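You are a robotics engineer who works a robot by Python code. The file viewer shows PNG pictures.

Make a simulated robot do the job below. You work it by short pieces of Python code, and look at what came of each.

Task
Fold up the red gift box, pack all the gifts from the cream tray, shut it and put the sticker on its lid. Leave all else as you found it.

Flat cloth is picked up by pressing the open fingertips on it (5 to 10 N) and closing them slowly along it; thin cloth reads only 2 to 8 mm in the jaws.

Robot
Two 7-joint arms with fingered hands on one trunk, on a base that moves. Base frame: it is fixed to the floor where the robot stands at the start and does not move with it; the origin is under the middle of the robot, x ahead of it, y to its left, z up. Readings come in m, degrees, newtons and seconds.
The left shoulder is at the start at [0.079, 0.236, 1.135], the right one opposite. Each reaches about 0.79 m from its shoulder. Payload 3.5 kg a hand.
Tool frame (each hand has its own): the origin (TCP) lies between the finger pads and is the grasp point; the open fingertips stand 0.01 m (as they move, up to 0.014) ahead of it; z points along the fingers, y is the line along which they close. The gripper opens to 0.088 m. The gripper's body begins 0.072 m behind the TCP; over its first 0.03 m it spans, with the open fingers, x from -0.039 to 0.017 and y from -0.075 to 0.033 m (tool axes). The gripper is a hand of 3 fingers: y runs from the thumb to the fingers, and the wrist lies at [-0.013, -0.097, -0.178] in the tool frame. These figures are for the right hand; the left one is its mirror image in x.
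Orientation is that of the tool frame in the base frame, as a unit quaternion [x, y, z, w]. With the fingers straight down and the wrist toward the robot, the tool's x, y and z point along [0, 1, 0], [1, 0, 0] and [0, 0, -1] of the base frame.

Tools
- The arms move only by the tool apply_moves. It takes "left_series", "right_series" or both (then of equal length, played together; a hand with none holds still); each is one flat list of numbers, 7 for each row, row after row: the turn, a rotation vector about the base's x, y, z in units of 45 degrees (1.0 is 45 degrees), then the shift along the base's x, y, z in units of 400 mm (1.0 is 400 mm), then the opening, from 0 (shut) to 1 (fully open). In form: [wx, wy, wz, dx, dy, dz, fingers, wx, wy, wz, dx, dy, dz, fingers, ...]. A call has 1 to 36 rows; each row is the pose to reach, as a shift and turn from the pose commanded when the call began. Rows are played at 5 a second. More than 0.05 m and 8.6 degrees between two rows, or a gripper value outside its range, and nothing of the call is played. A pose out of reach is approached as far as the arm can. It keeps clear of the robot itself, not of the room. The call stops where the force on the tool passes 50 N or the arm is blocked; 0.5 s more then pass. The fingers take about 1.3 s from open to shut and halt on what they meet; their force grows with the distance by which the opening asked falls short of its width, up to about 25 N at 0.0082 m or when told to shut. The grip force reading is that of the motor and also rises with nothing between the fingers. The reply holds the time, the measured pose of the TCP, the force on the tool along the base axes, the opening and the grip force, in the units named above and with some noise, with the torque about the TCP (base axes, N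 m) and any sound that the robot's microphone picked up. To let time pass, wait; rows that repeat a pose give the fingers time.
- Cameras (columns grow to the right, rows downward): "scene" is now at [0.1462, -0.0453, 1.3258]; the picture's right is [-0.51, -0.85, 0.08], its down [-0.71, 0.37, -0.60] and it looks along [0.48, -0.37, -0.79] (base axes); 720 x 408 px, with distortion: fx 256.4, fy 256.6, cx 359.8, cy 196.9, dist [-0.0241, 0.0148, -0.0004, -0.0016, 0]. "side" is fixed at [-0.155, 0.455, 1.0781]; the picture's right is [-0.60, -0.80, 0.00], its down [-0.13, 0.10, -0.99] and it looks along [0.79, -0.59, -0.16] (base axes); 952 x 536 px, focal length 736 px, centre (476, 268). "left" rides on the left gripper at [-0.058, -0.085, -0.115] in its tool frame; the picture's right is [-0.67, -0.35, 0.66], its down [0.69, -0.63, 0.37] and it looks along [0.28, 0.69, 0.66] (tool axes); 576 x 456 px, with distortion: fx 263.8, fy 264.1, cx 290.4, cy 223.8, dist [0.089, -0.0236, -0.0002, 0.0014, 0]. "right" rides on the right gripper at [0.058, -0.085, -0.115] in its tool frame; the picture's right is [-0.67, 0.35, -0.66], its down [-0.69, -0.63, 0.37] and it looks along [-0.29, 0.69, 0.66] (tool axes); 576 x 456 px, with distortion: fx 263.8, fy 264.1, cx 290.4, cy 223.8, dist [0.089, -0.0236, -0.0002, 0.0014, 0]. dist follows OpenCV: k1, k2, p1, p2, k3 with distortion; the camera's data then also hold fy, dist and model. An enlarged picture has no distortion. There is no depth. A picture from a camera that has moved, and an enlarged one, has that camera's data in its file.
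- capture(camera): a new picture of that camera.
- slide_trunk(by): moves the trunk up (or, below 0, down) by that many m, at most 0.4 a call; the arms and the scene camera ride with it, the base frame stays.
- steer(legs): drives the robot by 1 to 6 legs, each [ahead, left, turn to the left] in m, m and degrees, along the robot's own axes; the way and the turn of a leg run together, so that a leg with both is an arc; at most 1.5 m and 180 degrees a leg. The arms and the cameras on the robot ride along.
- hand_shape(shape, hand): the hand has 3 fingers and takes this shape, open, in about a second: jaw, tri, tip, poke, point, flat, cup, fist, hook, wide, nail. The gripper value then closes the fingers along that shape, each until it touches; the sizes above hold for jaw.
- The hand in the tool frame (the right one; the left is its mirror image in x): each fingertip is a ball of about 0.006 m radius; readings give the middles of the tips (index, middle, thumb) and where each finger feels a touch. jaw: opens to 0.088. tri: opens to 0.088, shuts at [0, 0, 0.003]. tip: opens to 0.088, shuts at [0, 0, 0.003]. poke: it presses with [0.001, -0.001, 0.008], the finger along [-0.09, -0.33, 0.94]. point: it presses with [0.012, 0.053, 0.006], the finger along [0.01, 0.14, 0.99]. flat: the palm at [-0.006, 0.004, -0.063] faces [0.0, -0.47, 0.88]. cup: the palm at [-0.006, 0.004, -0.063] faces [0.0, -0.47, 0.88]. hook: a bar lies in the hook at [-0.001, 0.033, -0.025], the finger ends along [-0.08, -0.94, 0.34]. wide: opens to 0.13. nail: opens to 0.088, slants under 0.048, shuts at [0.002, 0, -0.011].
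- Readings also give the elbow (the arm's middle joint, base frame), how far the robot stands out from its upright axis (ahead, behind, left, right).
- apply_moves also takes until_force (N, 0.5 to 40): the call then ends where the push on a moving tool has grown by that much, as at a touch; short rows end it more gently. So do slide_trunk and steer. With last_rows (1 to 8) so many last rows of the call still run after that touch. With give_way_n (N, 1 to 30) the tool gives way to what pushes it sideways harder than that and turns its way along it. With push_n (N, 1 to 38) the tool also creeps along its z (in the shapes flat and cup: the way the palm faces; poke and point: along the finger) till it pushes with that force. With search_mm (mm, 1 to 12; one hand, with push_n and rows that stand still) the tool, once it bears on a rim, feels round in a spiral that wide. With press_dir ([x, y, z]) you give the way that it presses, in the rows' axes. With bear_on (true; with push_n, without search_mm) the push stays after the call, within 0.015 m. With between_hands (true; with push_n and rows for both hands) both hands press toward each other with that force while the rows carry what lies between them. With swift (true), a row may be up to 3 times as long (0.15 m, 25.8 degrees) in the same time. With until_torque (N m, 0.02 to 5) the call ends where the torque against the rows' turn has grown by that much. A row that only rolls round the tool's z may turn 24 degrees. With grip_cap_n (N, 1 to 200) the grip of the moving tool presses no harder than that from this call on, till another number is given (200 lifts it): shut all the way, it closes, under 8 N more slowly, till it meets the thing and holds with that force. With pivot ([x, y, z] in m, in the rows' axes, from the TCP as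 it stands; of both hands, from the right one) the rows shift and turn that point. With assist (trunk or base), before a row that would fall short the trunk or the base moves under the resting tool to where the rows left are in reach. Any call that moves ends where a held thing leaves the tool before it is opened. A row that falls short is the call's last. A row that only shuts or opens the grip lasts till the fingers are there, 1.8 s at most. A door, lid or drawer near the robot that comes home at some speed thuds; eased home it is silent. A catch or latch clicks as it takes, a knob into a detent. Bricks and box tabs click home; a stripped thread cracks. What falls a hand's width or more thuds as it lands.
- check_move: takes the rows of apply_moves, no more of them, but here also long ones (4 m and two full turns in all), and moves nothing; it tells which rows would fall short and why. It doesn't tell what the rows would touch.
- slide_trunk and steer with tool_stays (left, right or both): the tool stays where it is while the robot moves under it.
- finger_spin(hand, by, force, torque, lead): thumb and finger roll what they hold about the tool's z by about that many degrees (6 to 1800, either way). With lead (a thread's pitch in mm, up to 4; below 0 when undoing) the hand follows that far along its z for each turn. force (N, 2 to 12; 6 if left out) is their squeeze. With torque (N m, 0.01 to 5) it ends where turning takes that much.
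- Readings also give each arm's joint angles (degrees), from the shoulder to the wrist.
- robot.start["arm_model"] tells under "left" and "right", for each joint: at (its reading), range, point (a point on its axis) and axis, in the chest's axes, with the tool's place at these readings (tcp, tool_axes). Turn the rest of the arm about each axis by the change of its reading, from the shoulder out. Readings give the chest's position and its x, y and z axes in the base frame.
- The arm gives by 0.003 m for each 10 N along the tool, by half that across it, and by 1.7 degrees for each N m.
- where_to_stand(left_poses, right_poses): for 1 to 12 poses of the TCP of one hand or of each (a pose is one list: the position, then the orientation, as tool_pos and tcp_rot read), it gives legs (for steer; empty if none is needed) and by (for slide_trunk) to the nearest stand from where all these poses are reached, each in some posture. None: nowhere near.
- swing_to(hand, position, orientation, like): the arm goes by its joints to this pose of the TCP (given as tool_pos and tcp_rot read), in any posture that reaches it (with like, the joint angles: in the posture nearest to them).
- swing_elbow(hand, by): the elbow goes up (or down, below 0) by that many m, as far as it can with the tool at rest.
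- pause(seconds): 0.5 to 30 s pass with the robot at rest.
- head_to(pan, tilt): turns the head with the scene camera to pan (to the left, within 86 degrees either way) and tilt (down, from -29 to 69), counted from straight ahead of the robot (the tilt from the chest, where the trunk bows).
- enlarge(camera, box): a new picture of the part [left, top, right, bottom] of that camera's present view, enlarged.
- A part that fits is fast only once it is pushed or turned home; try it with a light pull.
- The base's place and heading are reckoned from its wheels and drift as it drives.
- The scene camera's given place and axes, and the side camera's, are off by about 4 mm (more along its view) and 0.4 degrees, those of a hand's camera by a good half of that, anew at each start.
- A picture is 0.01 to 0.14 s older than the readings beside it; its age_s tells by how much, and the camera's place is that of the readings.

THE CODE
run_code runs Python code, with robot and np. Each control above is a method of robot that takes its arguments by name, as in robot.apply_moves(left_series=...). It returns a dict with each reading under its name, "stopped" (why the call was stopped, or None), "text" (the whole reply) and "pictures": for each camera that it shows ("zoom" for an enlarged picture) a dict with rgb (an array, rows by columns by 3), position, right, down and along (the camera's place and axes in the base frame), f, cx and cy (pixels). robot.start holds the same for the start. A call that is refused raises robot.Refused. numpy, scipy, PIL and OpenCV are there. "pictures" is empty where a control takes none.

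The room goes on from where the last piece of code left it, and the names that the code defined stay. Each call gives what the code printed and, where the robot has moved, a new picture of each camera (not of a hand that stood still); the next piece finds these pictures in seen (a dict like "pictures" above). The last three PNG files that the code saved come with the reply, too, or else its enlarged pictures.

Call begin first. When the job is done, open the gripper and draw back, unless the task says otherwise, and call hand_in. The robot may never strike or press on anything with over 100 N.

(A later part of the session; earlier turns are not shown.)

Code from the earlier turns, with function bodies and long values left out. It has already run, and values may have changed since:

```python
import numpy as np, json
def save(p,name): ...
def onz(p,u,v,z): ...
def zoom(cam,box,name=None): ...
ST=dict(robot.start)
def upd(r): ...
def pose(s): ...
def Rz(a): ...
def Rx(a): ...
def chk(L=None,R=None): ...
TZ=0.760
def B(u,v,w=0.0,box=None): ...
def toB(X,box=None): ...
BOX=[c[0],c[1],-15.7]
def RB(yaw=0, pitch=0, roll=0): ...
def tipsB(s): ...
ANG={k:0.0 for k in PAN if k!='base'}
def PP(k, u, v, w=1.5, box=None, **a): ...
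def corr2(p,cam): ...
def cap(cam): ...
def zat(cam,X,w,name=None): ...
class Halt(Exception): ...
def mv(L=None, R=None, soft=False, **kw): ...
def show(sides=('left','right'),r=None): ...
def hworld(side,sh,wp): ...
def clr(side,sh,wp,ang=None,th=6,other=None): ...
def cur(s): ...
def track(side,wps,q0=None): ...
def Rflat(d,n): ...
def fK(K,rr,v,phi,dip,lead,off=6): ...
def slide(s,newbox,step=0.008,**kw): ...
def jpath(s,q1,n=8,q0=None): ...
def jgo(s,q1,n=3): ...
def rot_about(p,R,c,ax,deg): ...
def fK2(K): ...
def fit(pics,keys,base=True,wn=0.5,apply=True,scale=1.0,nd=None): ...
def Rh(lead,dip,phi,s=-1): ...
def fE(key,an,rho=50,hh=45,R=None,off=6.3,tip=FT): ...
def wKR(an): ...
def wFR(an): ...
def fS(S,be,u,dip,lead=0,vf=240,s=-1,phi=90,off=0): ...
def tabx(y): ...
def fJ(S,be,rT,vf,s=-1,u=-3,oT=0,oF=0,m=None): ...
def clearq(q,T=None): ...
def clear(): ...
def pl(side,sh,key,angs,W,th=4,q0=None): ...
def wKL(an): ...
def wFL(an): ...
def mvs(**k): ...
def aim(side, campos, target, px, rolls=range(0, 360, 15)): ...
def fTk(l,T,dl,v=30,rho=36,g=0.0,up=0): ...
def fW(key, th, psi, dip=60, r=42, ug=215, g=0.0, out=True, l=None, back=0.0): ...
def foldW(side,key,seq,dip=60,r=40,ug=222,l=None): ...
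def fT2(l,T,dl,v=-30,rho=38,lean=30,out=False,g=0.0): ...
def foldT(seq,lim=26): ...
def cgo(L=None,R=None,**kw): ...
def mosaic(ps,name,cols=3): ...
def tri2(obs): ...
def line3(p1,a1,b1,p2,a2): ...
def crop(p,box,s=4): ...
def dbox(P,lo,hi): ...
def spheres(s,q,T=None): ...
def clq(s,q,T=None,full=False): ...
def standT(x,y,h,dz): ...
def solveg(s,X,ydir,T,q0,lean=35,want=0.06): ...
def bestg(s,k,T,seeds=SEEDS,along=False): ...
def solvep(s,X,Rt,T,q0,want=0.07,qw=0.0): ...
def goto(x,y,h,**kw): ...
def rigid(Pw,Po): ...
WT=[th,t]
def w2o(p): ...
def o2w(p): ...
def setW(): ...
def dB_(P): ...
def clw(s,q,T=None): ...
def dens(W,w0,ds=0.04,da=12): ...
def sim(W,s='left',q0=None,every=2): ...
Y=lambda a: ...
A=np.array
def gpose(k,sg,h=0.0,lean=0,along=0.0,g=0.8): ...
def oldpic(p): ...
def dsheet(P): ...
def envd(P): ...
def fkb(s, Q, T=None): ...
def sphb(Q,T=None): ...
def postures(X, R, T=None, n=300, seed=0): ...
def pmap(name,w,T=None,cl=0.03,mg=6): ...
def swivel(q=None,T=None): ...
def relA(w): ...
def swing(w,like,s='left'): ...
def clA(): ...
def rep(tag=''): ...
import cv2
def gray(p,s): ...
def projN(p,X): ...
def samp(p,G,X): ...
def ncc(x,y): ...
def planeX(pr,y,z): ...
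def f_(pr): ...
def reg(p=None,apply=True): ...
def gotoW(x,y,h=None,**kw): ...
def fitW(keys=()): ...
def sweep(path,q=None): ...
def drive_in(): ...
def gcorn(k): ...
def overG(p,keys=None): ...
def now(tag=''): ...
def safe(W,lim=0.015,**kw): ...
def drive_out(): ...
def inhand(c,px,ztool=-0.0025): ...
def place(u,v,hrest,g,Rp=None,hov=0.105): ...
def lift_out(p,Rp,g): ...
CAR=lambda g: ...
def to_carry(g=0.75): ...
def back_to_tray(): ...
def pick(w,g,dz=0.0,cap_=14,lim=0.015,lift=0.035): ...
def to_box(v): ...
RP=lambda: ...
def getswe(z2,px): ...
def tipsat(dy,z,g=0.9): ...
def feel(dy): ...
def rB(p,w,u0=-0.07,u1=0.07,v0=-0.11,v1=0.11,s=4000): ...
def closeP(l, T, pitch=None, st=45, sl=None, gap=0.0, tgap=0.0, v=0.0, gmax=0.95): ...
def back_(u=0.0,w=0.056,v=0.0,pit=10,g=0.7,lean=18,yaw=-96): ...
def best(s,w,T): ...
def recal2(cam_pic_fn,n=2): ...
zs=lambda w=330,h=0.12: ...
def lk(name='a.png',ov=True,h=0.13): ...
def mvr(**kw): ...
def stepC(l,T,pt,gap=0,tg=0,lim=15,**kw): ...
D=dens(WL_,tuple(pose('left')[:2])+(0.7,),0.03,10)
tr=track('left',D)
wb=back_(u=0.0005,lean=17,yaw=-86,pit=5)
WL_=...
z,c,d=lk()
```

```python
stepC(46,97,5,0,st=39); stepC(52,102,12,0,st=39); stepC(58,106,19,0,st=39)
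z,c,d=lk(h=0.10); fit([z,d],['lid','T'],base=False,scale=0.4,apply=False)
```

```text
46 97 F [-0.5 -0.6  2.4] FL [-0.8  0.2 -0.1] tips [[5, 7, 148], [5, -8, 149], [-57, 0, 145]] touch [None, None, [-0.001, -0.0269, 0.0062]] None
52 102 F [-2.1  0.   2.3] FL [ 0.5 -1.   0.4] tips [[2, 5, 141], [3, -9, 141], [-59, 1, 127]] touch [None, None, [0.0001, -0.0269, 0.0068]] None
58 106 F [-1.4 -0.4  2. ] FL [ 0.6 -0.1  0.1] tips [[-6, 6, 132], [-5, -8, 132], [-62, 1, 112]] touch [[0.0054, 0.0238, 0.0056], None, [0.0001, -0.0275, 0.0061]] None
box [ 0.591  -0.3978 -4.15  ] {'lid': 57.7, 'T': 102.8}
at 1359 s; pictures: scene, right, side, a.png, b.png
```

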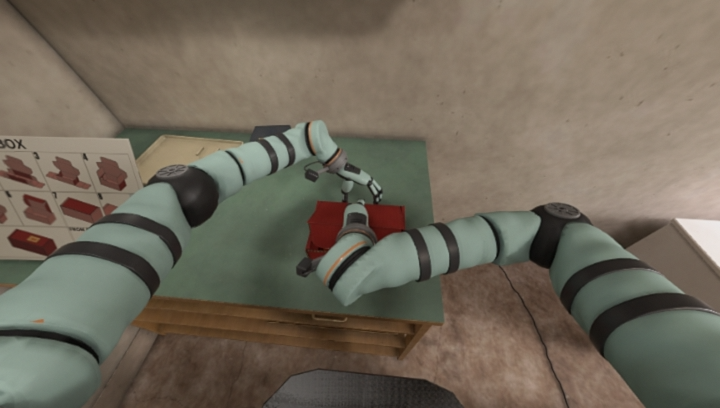

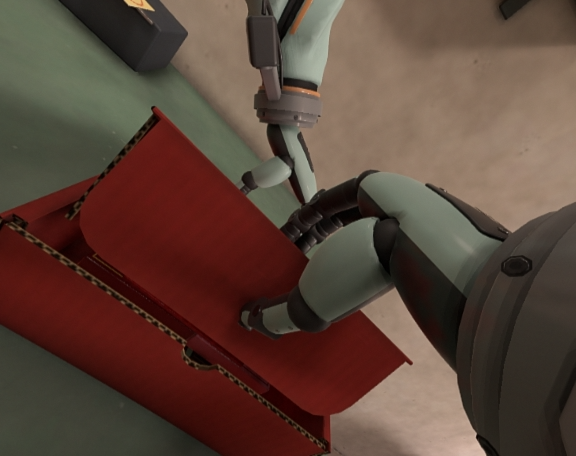

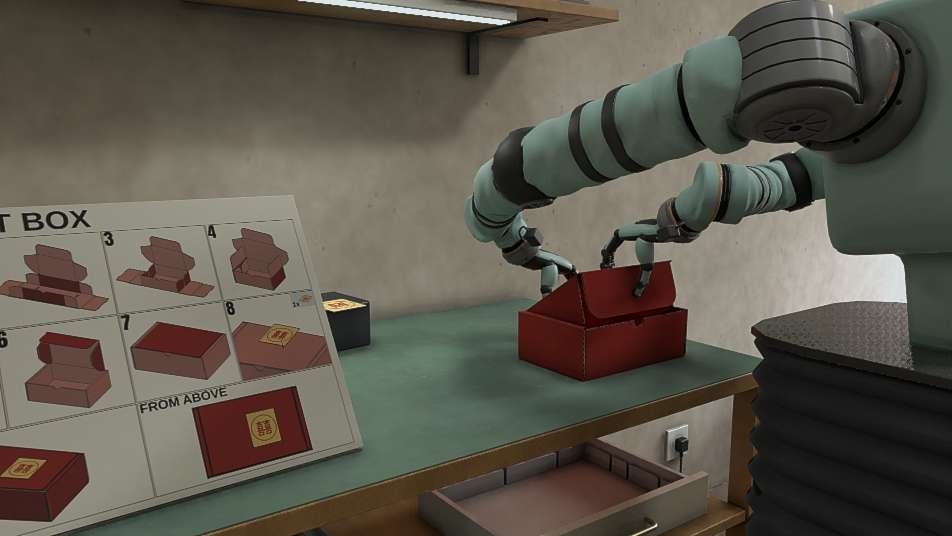

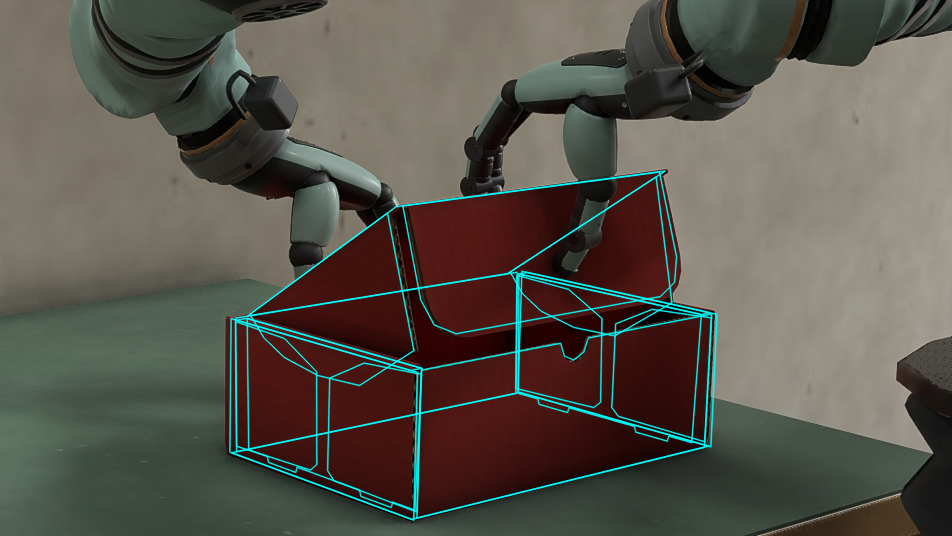

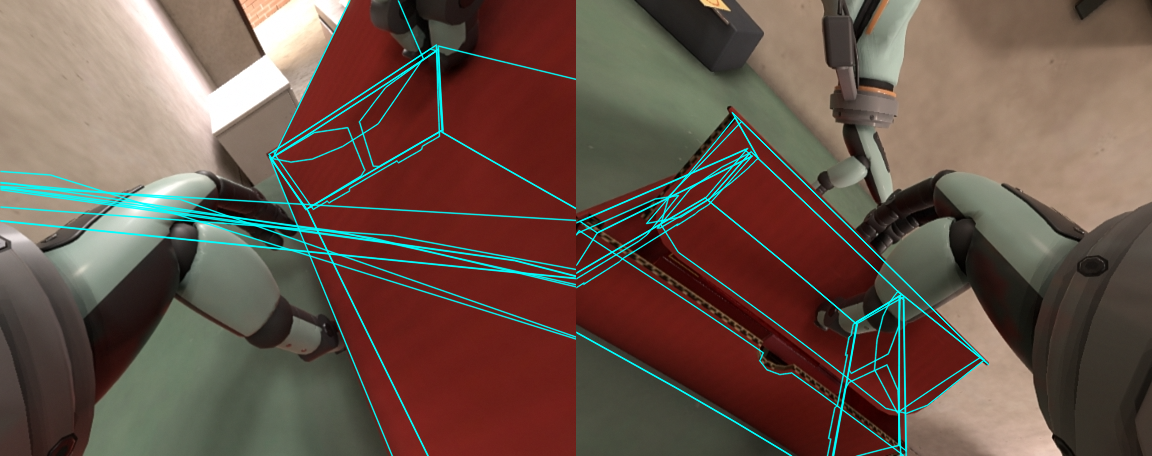

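```python
zr=zat('right',B(-0.066,0.035,0.08),200); zq=zat('side',B(-0.066,0.0,0.085),160)
save(zr,'a.png'); save(zq,'b.png')
print(np.round(toB(zr['position']),3),np.round(toB(zq['position']),3))
```

```text
[-0.155  0.06   0.209] [-0.784  0.792  0.321]
at 1359 s; pictures: a.png, b.png
```

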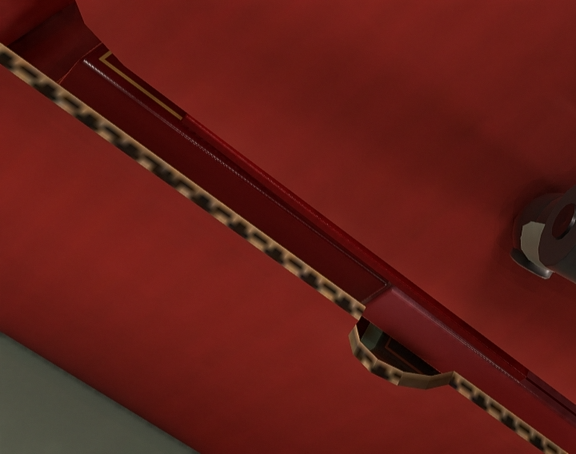

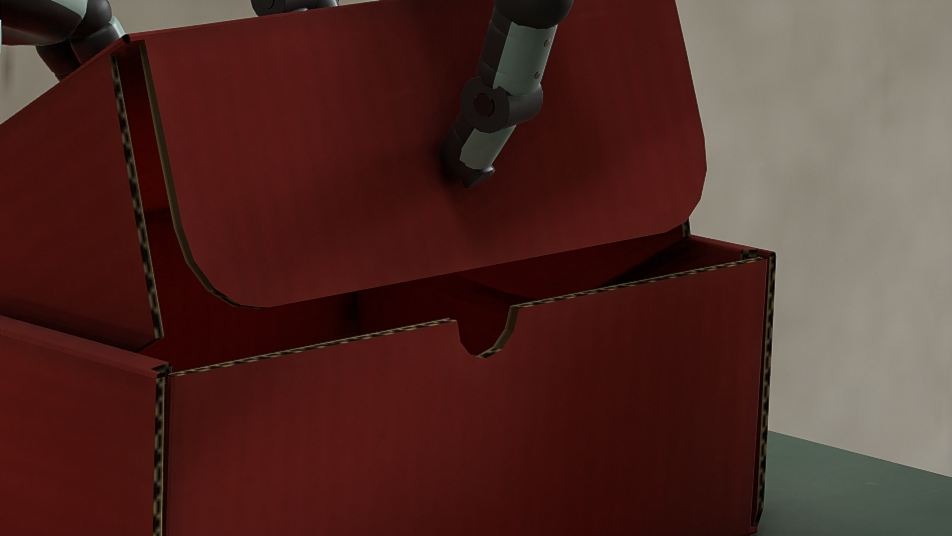

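```python
def line_uw(obs):
    # lines parallel to the box's v axis: intersect the rays in the u-w plane
    A_=[];b_=[]
    for p,pts in obs:
        o=toB(p['position'])
        for uv in pts:
            X=toB(onz(p,uv[0],uv[1],TZ+0.08)); d=(X-o)[[0,2]]; d/=np.linalg.norm(d); n=A([-d[1],d[0]])
            A_.append(n/np.sqrt(len(pts))); b_.append(n@o[[0,2]]/np.sqrt(len(pts)))
    x,res,_,_=np.linalg.lstsq(A(A_),A(b_),rcond=None); return np.round(x*1000,1),np.round((A(A_)@x-A(b_))*1000,1)
print('tuck',line_uw([(zq,[(270,307),(455,273),(665,233)]),(zr,[(108,50),(186,113),(525,369)])]))
print('wall outer',line_uw([(zq,[(172,377),(455,322),(765,258)]),(zr,[(0,60),(180,190),(355,318)])]))
print('model tuck',np.round(toB(PP('T',341,0,0,lid=57.7,T=102.8))*1000,1),'wall',np.round(toB(PP('F',-142,50,0))*1000,1),'hinge',np.round(toB(PP('lid',141.4,0,1.5))*1000,1))
```

```text
tuck (array([-61.4,  83.3]), array([ 0. ,  0.1, -0.1, -0.3, -0. ,  0.3]))
wall outer (array([-66.2,  72.8]), array([ 0.2,  0.2, -0.4, -0.2, -0. ,  0.3]))
model tuck [-65.6   0.   88.8] wall [-71.1  50.   74.5] hinge [71.   0.  73.9]
at 1359 s; pictures: none, as the robot has not moved
```

```python
stepC(59,109,21,0,st=39,lim=8); stepC(62,110,24,0,st=39,lim=8); stepC(66,110,27,0,st=39,lim=8)
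zr=zat('right',B(-0.066,0.02,0.08),300); zq=zat('side',B(-0.04,0.0,0.085),220)
save(zr,'a.png'); save(zq,'b.png')
```

```text
59 109 F [-1.3  0.2  3.1] FL [ 0.1 -0.1 -0.1] tips [[-6, 6, 132], [-5, -8, 132], [-60, 1, 111]] touch [[0.0055, 0.0242, 0.0065], [-0.0092, 0.0234, 0.0057], [0.0003, -0.0259, 0.0052]] None
62 110 F [-1.7  1.1  1.5] FL [ 0.5 -0.6 -0.3] tips [[-9, 4, 126], [-7, -10, 126], [-62, -1, 103]] touch [[0.0053, 0.0237, 0.0061], [-0.0083, 0.0241, 0.0063], [0.0011, -0.0262, 0.0049]] None
66 110 F [-2.2 -0.9  1.2] FL [1.2 0.4 1. ] tips [[-8, 3, 118], [-9, -9, 118], [-64, 0, 91]] touch [None, None, [-0.0003, -0.0274, 0.0057]] None
at 1362 s; pictures: scene, right, side, a.png, b.png
```

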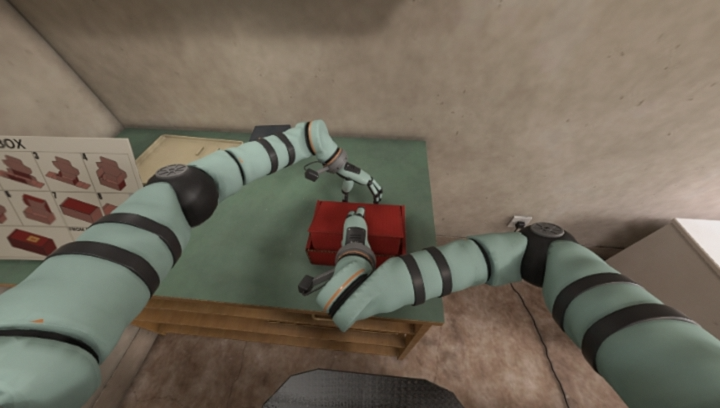

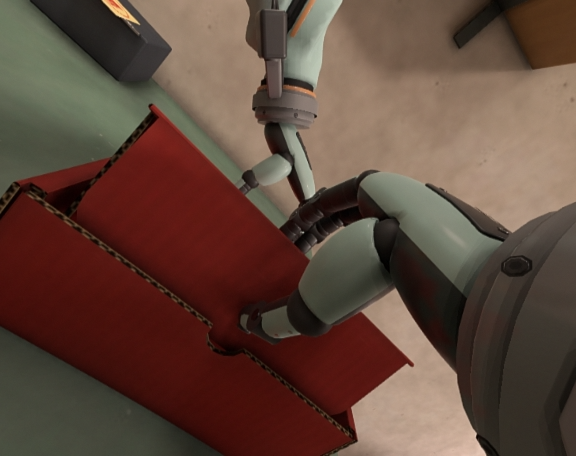

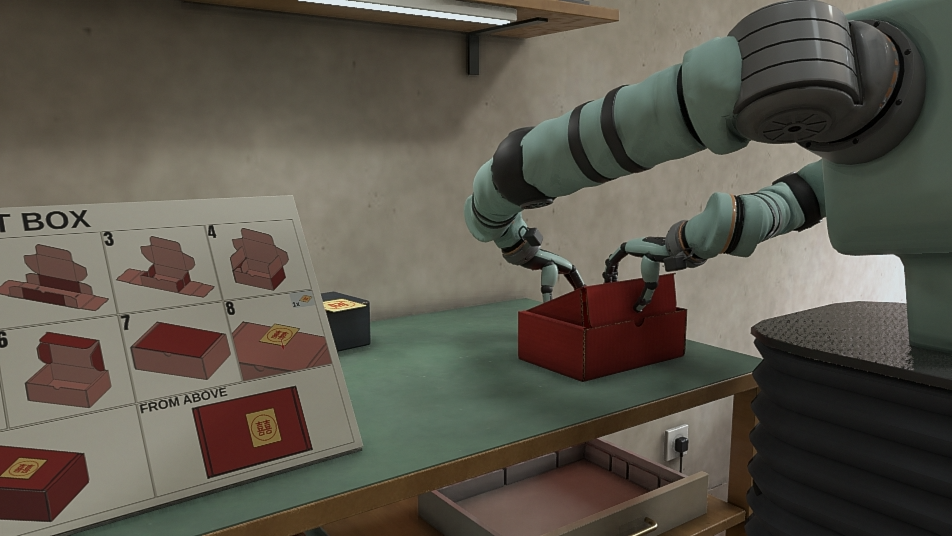

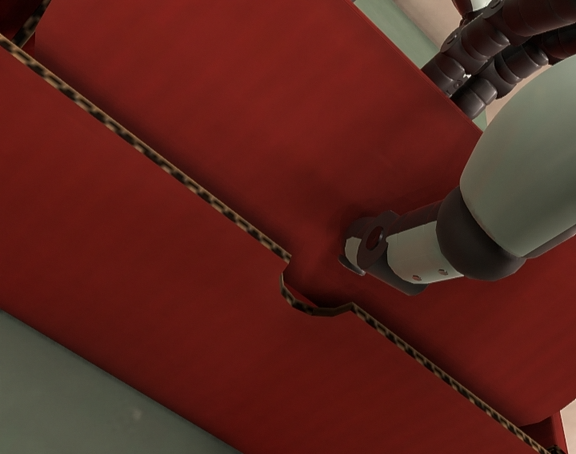

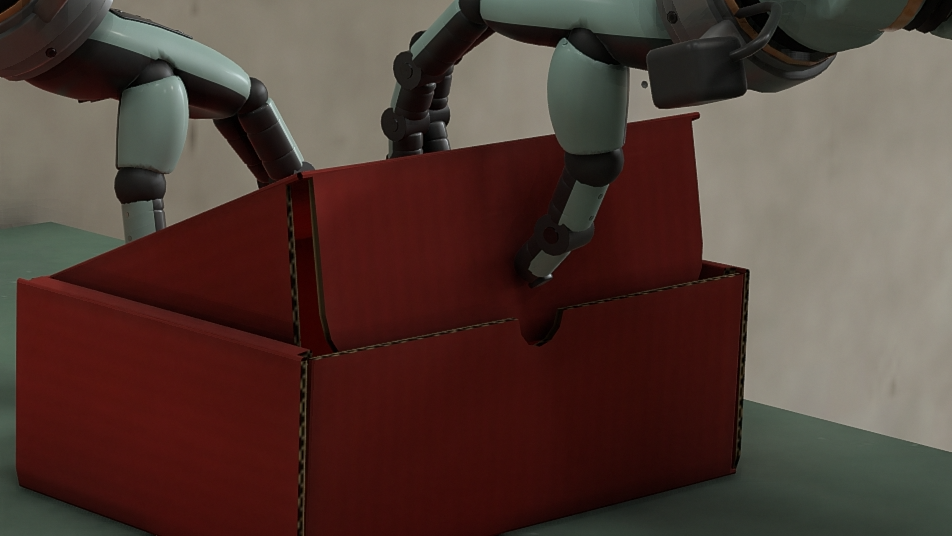

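```python
stepC(69,108,28,0,st=38,lim=8)
BOX[:]=list(B(0.0035,0)[:2])+[BOX[2]]
def pressP(l,sl,pitch,g,gap=0.0,v=0.0):
    f=PP('lid',276-sl,v,-6-gap,lid=l); R=RB(0,pitch); y=R.apply([0,1,0]); z=R.apply([0,0,1])
    return (f-y*(g*0.0875+0.0125)/2-z*0.0025,R,g)
tp=tipsB('right'); fm=(tp[0]+tp[1])/2; hg=toB(PP('lid',141.4,0,1.5))*1000; dd=(fm-hg)[[0,2]]; rr=np.sqrt(dd@dd-7.5**2)
lam=np.degrees(np.arctan2(-dd[0],dd[1])+np.arctan2(7.5,rr))+(90-ANG['K']); SL_=134.6-rr; print('finger on lid: sl',SL_,'lam',lam)
def stepP(l,sl=None,pitch=24,g=0.9,lim=12,**kw):
    r=mvr(R=[pressP(l,SL_ if sl is None else sl,pitch,g,**kw)],step=0.005,rstep=3,hold=2)
    F=Rz(-BOX[2]).apply(ST['right_wrist_force']); FL=Rz(-BOX[2]).apply(ST['left_wrist_force'])
    print(round(l,1),'F',F.round(1),'FL',FL.round(1),'tips',tipsB('right').round(0).astype(int).tolist(),'touch',r.get('right_touch'),r.get('heard')); ANG.update(lid=l)
    if np.linalg.norm(F)>lim: raise Halt('force')
stepP(lam+0.5,pitch=28,g=0.68); stepP(lam+2,pitch=26,g=0.85); stepP(77); stepP(83)
zq=zat('side',B(-0.02,0.0,0.07),240); save(zq,'b.png')
```

```text
69 108 F [-0.4 -1.2  2.3] FL [ 2.1 -0.1  0.1] tips [[-10, 7, 117], [-11, -7, 117], [-66, 2, 89]] touch [[0.005, 0.0262, 0.0062], [-0.0092, 0.026, 0.0062], [-0.0002, -0.027, 0.005]] None
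finger on lid: sl 39.76061475257322 lam 69.16091631183019
69.7 F [ 0.5 -0.5  0.8] FL [ 1.3  0.6 -0.2] tips [[-12, 4, 116], [-11, -9, 116], [-78, 1, 82]] touch [None, [-0.0096, 0.0318, 0.007], None] None
71.2 F [0.6 0.4 1.6] FL [ 0.2  0.2 -0.3] tips [[-15, 3, 114], [-14, -11, 113], [-95, -2, 74]] touch [[0.0048, 0.0409, 0.0065], [-0.0092, 0.0419, 0.0075], None] None
77 F [ 0.3 -0.8  1.5] FL [-0.3 -0.1  0. ] tips [[-17, 6, 104], [-19, -8, 105], [-103, 1, 69]] touch [[0.0058, 0.043, 0.0071], [-0.0093, 0.0436, 0.0074], None] None
83 F [ 0.4 -0.4  2. ] FL [-0.7  0.   0.5] tips [[-21, 8, 96], [-21, -8, 96], [-105, 1, 60]] touch [[0.0057, 0.0421, 0.0068], [-0.009, 0.0424, 0.0063], None] None
at 1368 s; pictures: scene, right, side, b.png
```

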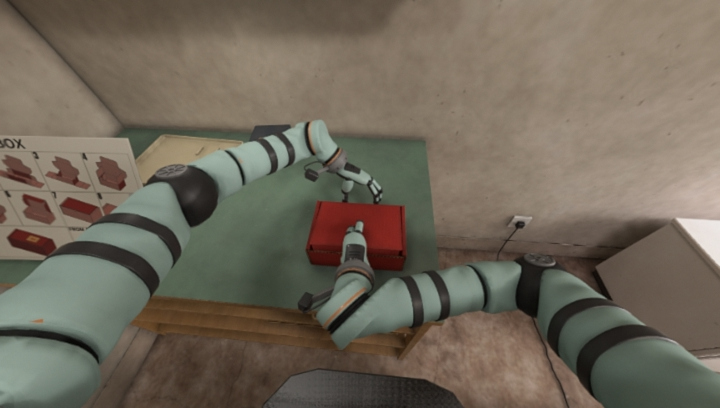

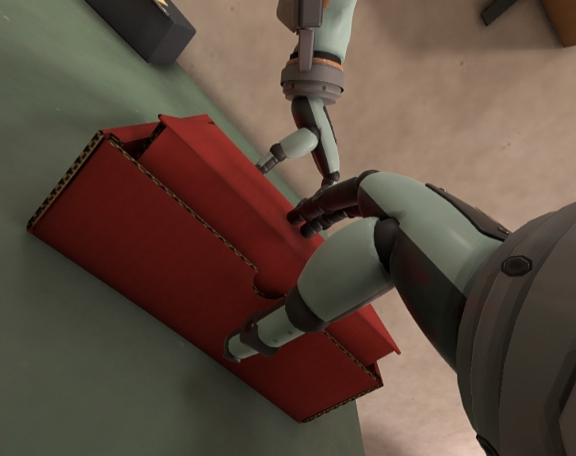

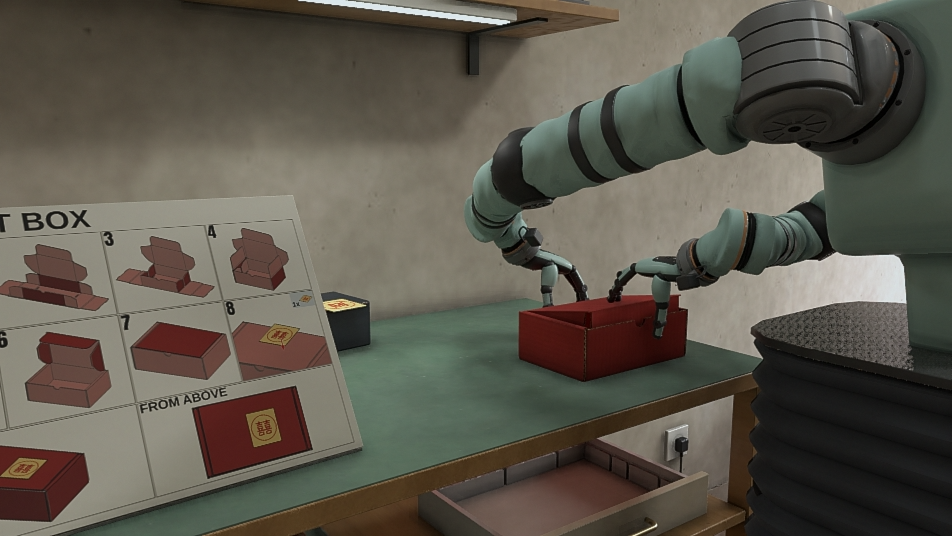

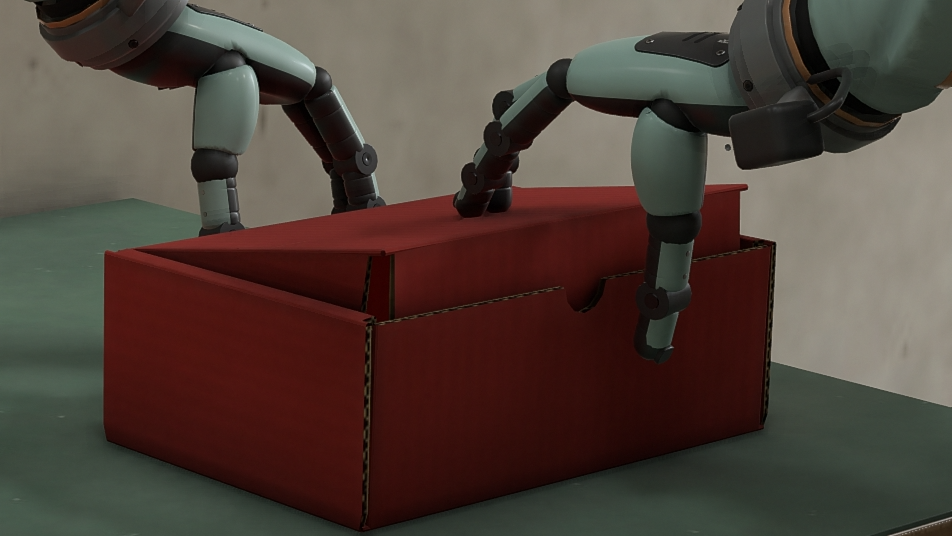

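```python
for l in (87,89.5,91.5): stepP(l,pitch=22,lim=10)
zq=zat('side',B(-0.02,0.0,0.06),240); save(zq,'b.png')
```

```text
87 F [0.5 0.6 1. ] FL [0.7 0.4 0.6] tips [[-25, 4, 87], [-24, -10, 89], [-109, -1, 56]] touch [[0.0044, 0.0409, 0.0072], None, None] None
89.5 F [-0.3  0.3  1.5] FL [ 0.3 -0.5  0.1] tips [[-22, 5, 84], [-23, -9, 84], [-109, -1, 51]] touch [None, [-0.0083, 0.0467, 0.0088], None] None
91.5 F [0.1 0.8 0.9] FL [ 0.1  0.  -1.1] tips [[-26, 5, 81], [-26, -11, 80], [-110, 0, 48]] touch [None, [-0.0089, 0.0462, 0.0098], None] None
at 1371 s; pictures: scene, right, side, b.png
```

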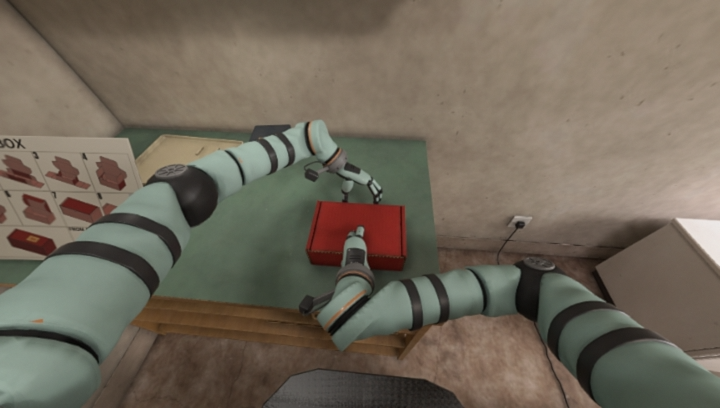

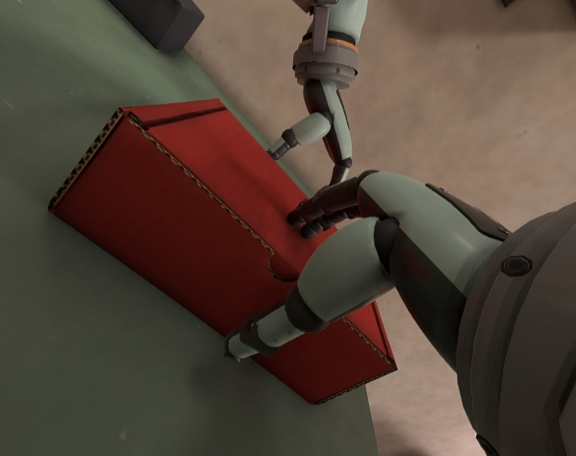

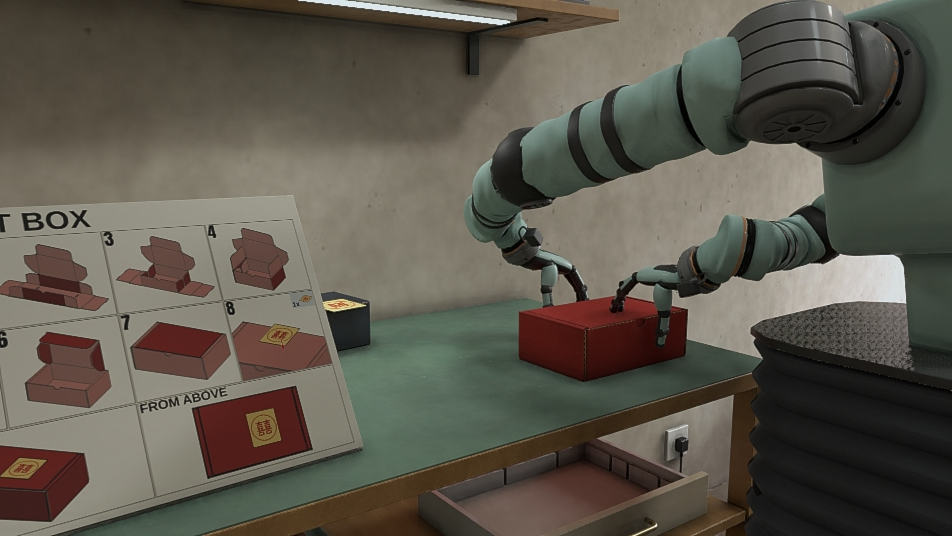

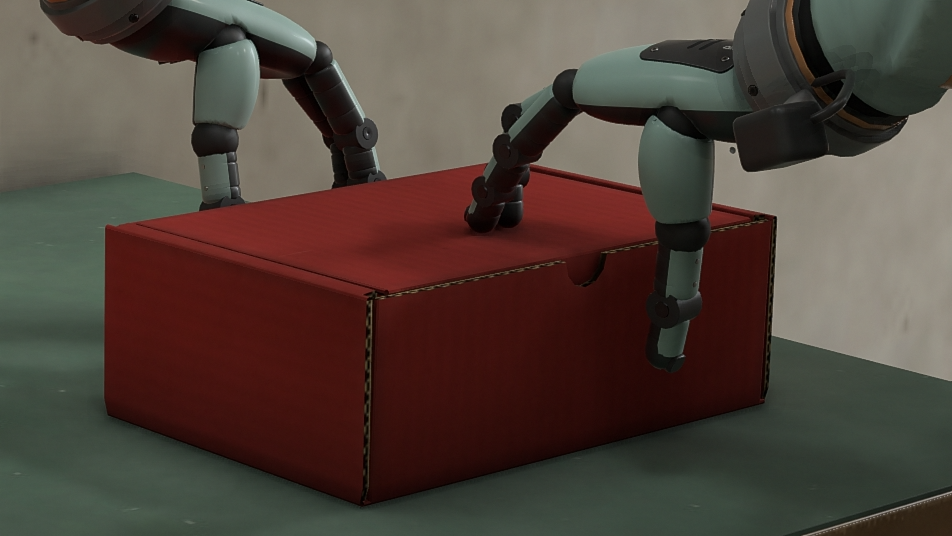

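```python
w=pressP(95.5,SL_,22,0.9)
r=mv(R=[w],soft=True,until_force=5,step=0.001)
print([l for l in r['text'].split('\n') if 'hear' in l or 'click' in l or 'sound' in l])
zq=zat('side',B(-0.02,0.0,0.06),240); save(zq,'b.png')
```

```text
STOPPED: stopped in row 6 (right hand): the force on the tool changed by as much as was asked; the commanded 
  > right_touch: [-, [-0.009, 0.0467, 0.0101], -]
R tips [[-25, 4, 79], [-25, -10, 79], [-109, -2, 45]] F [-0.   0.3  2.6] op 0.0771 gf 0.1 q [60, 16, -82, 113, 42, -136, 146] 
[]
at 1373 s; pictures: scene, right, left, side, b.png
```

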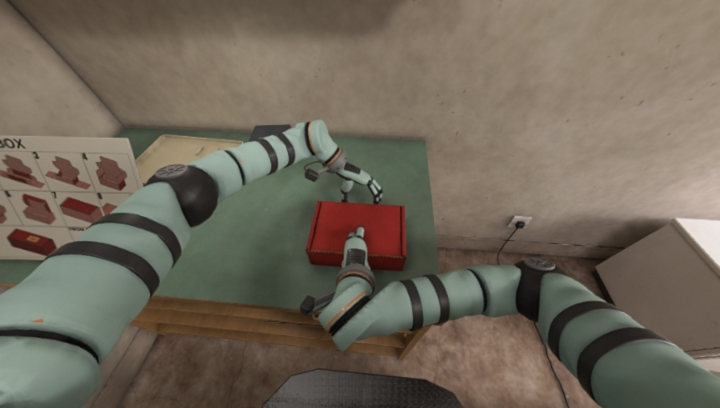

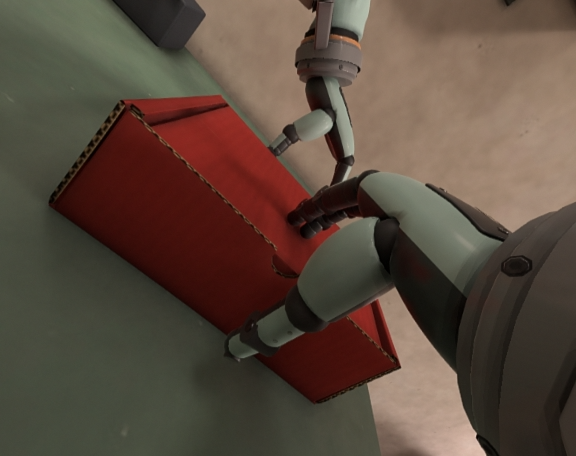

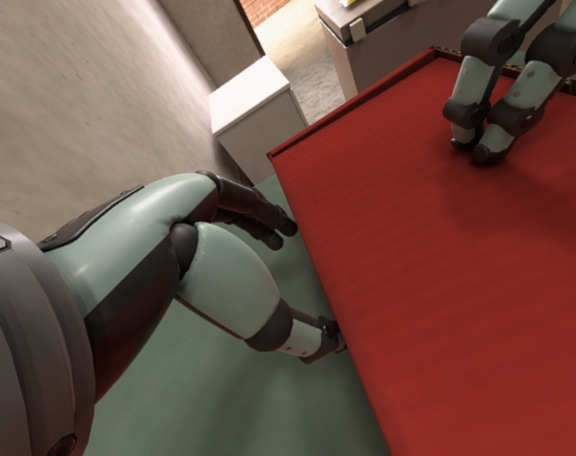

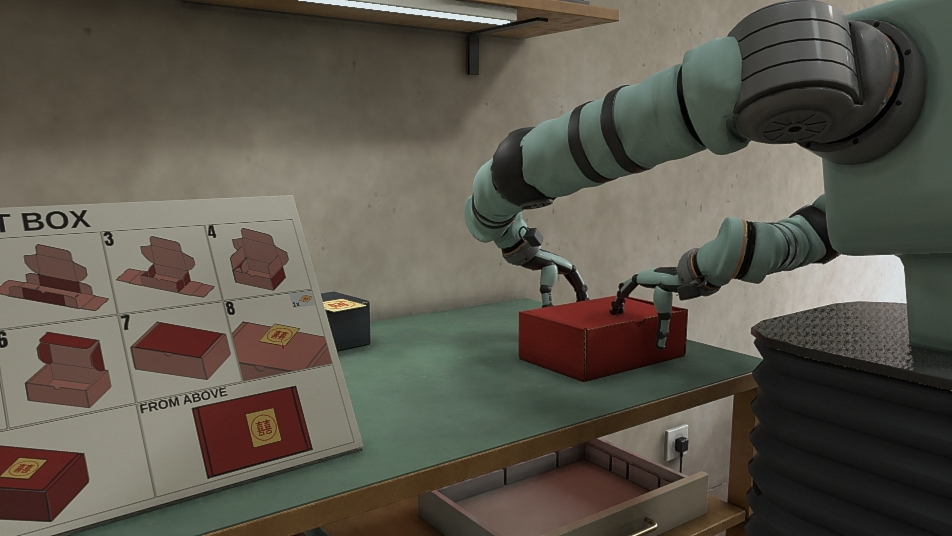

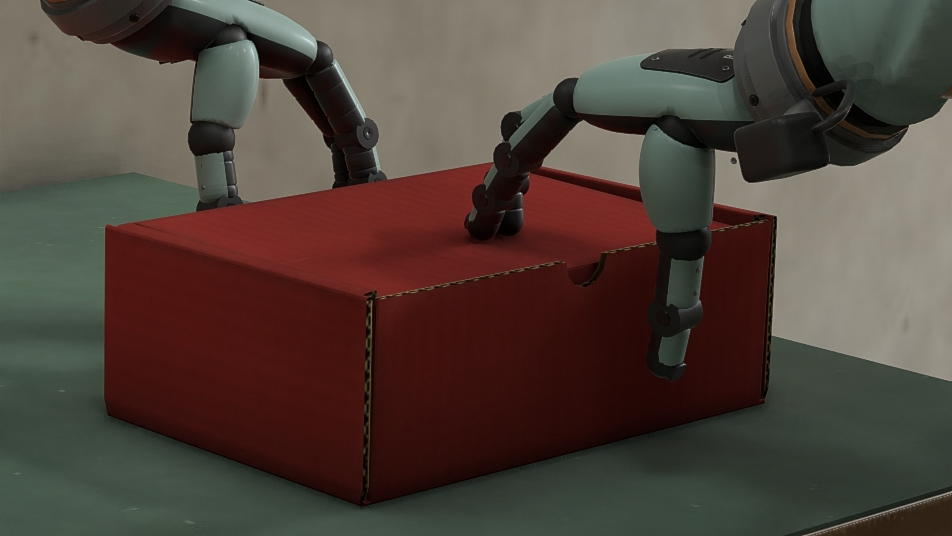

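```python
p,R=pose('right')
for dz_ in (0.003,0.007,0.015):
    r=mvr(R=[(p+[0,0,dz_],R,0.9)],step=0.002,hold=2); print(dz_,ST['right_wrist_force'],r.get('right_touch'))
zq=zat('side',B(-0.02,0.0,0.06),240); save(zq,'a.png')
upd(robot.pause(seconds=5))
zq=zat('side',B(-0.02,0.0,0.06),240); save(zq,'b.png')
```

```text
0.003 [0.5, -0.8, -0.5] None
0.007 [-0.1, 0.3, 0.3] None
0.015 [0.0, -0.4, -0.2] None
at 1382 s; pictures: scene, right, side, a.png, b.png
```

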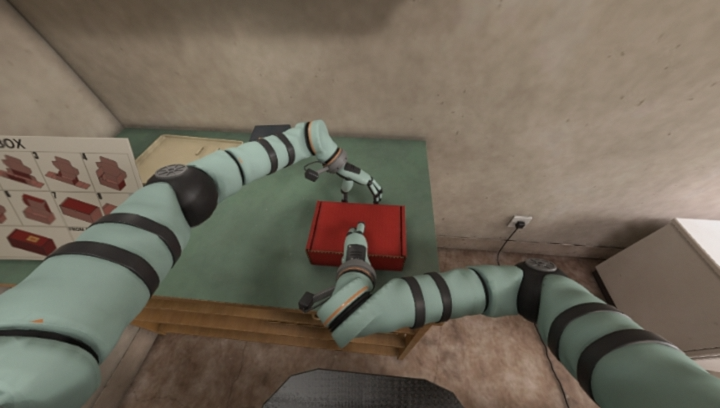

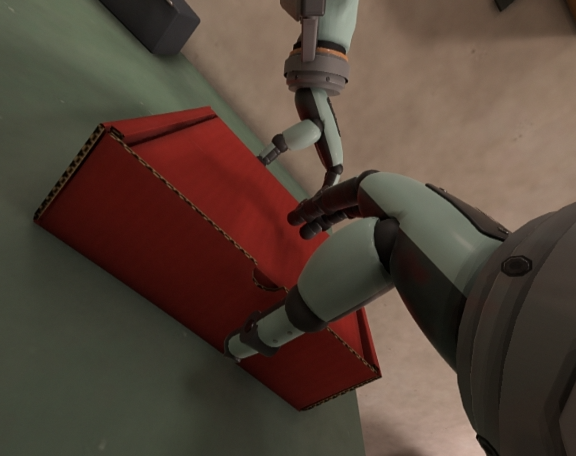

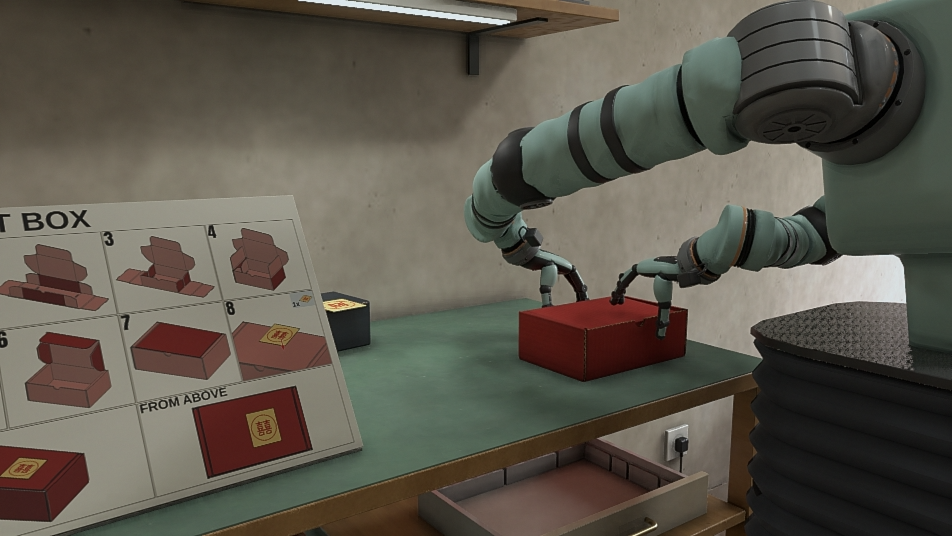

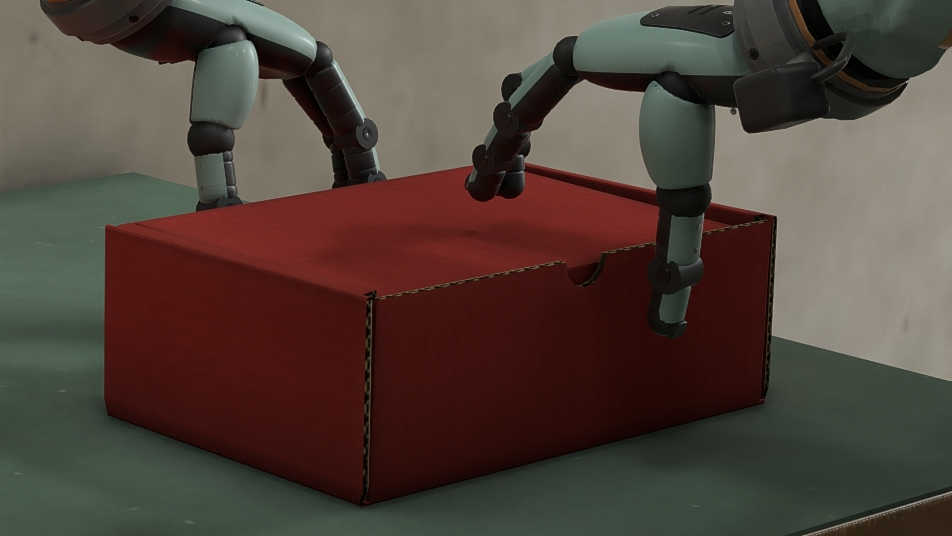

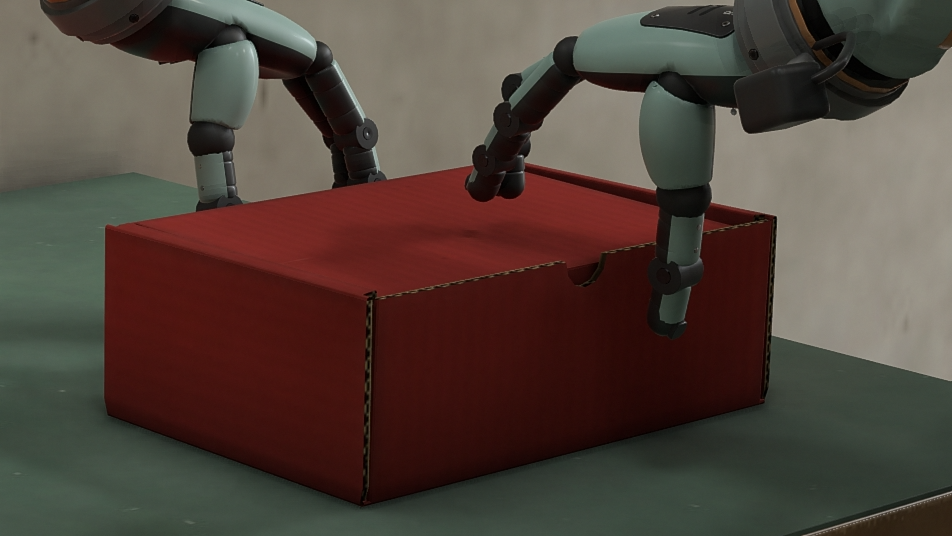

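```python
ANG.update(lid=93,T=90)
pl_,Rl_=pose('left'); pr_,Rr_=pose('right')
cgo(L=[(pl_+Rz(BOX[2]).apply([0.012,0,0]),Rl_,0.7),(pl_+Rz(BOX[2]).apply([0.02,0.0,0.06]),Rl_,0.7),(B(0.06,0.19,0.17),RB(-70,10),0.7)],quiet=True)
cgo(R=[(pr_+[0,0,0.07],Rr_,0.9),(B(0.0,-0.15,0.19),RB(20,10),0.6)],quiet=True)
zf=corr2(zoom('side',[170,370,330,490],None),'side'); save(zf,'a.png')
z8=corr2(zoom('side',[225,280,355,385],None),'side'); save(z8,'b.png')
```

```text
at 1388 s; pictures: scene, right, left, side, a.png, b.png
```

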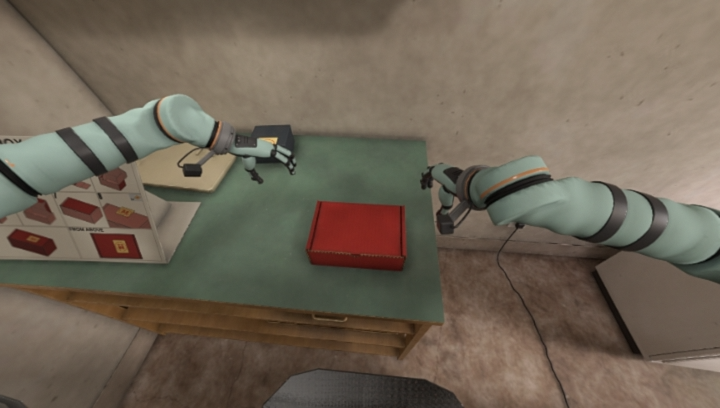

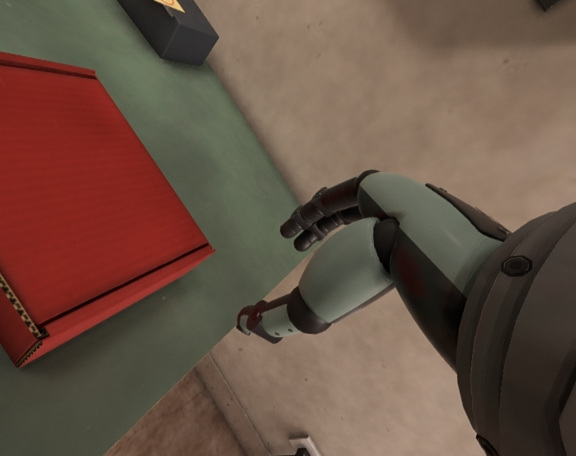

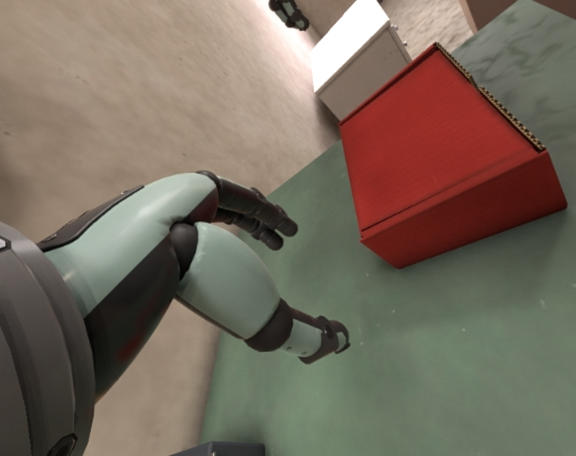

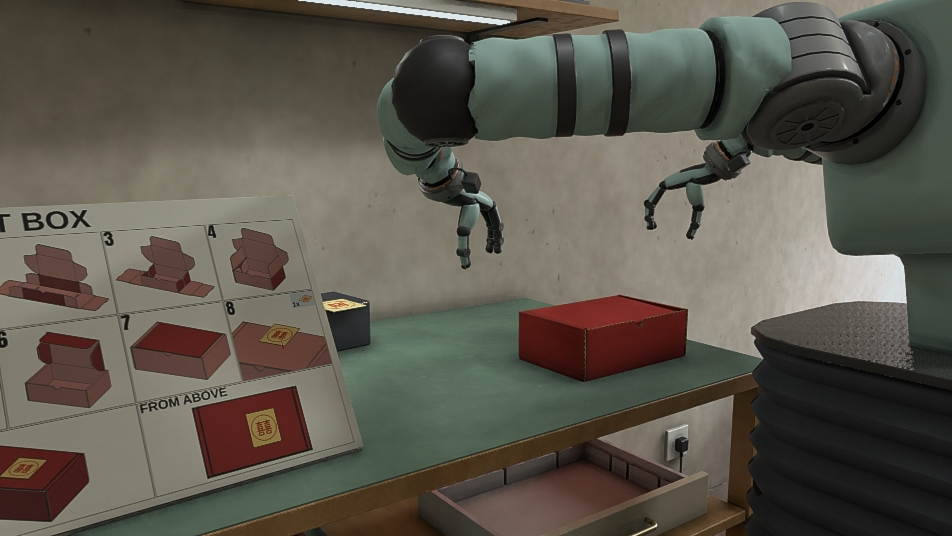

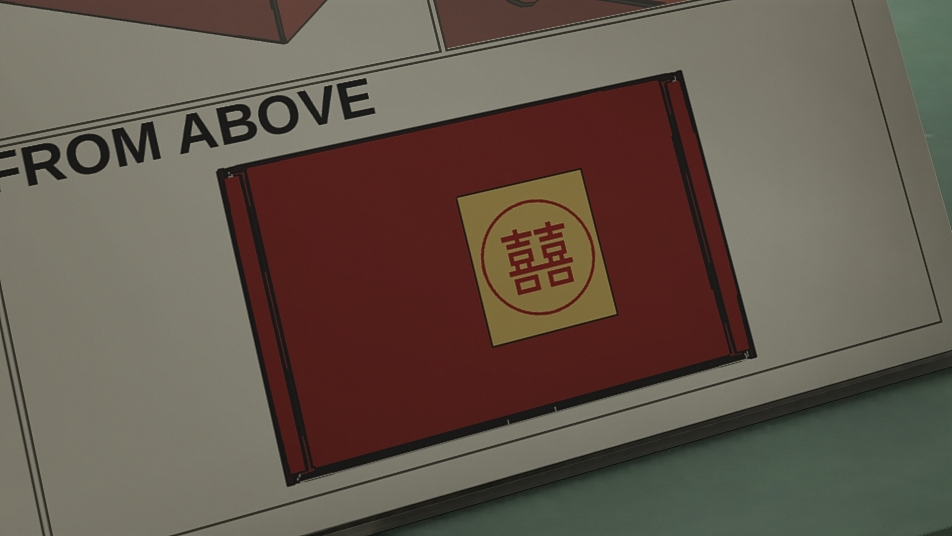

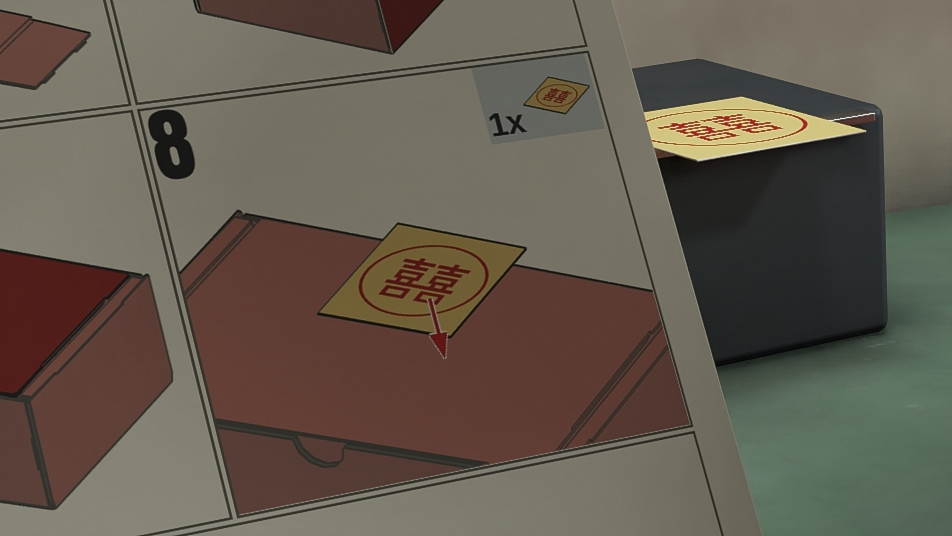

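```python
H=cv2.getPerspectiveTransform(np.float32([(218,170),(681,71),(757,356),(287,486)]),np.float32([(71.5,111),(71.5,-111),(-71.5,-111),(-71.5,111)]))
S_=cv2.perspectiveTransform(np.float32([[(457,198),(581,169),(618,314),(493,347),(508,422),(555,409)]]),H)[0]; print(S_.round(1),S_[:4].mean(0))
a=cap('scene'); cl=cap('left'); cr=cap('right'); z=zs(h=0.05)
for p in (a,cl,cr,z): fit([p],[],apply=False,scale=0.4)
fit([a,cl,cr],[],scale=0.4)
zk=zat('scene',w2o([0.89,-0.064,0.833]),90); save(zk,'a.png')
STK=w2o([0.8897,-0.064,0.833]); STA=6.1+np.degrees(WT[0]); print(STK,STA)
def stP(al,ins=12,g=0.35,dz=0.0,back=0.0,yaw=0):
    e=Rz(STA).apply([1,0,0]); X=STK+e*(-0.0355+ins/1000)+[0,0,dz]; R=Y(STA+yaw)*Rx(-(90-al))
    return (X-R.apply([0,0,0.003+back]),R,g)
for al in (25,30,38):
    w=stP(al); P,rad,N=hworld('left','jaw',w); i=np.argmin(P[:,2]-rad); print(al,'z axis',np.round(w[1].apply([0,0,1]),2),'lowest',N[i],round((P[i,2]-rad[i]-TZ)*1000))
    print('  ',best('left',w,None))
```

```text
[[ 35.   10.1]
 [ 35.2 -50.3]
 [-35.6 -50.3]
 [-35.8  10.1]
 [-70.3  11.5]
 [-70.2 -10.8]] [ -0.2818 -20.1004]
box [ 0.5935 -0.3971 -3.75  ] {}
box [ 0.5915 -0.3986 -4.75  ] {}
box [ 0.5935 -0.3976 -3.71  ] {}
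box [ 0.5927 -0.3971 -2.95  ] {}
box [ 0.5935 -0.3981 -3.55  ] {}
[ 0.8934 -0.1083  0.833 ] 2.8
25 z axis [ 0.91  0.04 -0.42] lowest wrist 18
   [([41, 29, -20, 47, 53, 35, -32], [-0.22, 0.3, 0.16], 45), ([40, 24, -9, 47, 38, 30, -25], [-0.22, 0.29, 0.15], 44), ([40, 24, -8, 47, 36, 30, -24], [-0.22, 0.29, 0.15], 44)]
30 z axis [ 0.86  0.04 -0.5 ] lowest wrist 35
   [([39, 28, -14, 53, 61, 24, -40], [-0.22, 0.3, 0.15], 50), ([39, 27, -12, 53, 58, 23, -38], [-0.23, 0.3, 0.15], 49), ([38, 22, -3, 53, 43, 19, -29], [-0.23, 0.28, 0.14], 45)]
38 z axis [ 0.79  0.04 -0.62] lowest thT 50
   [([40, 34, -22, 59, 105, 21, -73], [-0.22, 0.33, 0.17], 56), ([38, 18, 8, 59, -53, -2, 67], [-0.23, 0.27, 0.14], 40), ([38, 17, 10, 59, -33, -2, 46], [-0.23, 0.26, 0.14], 39)]
at 1388 s; pictures: a.png
```

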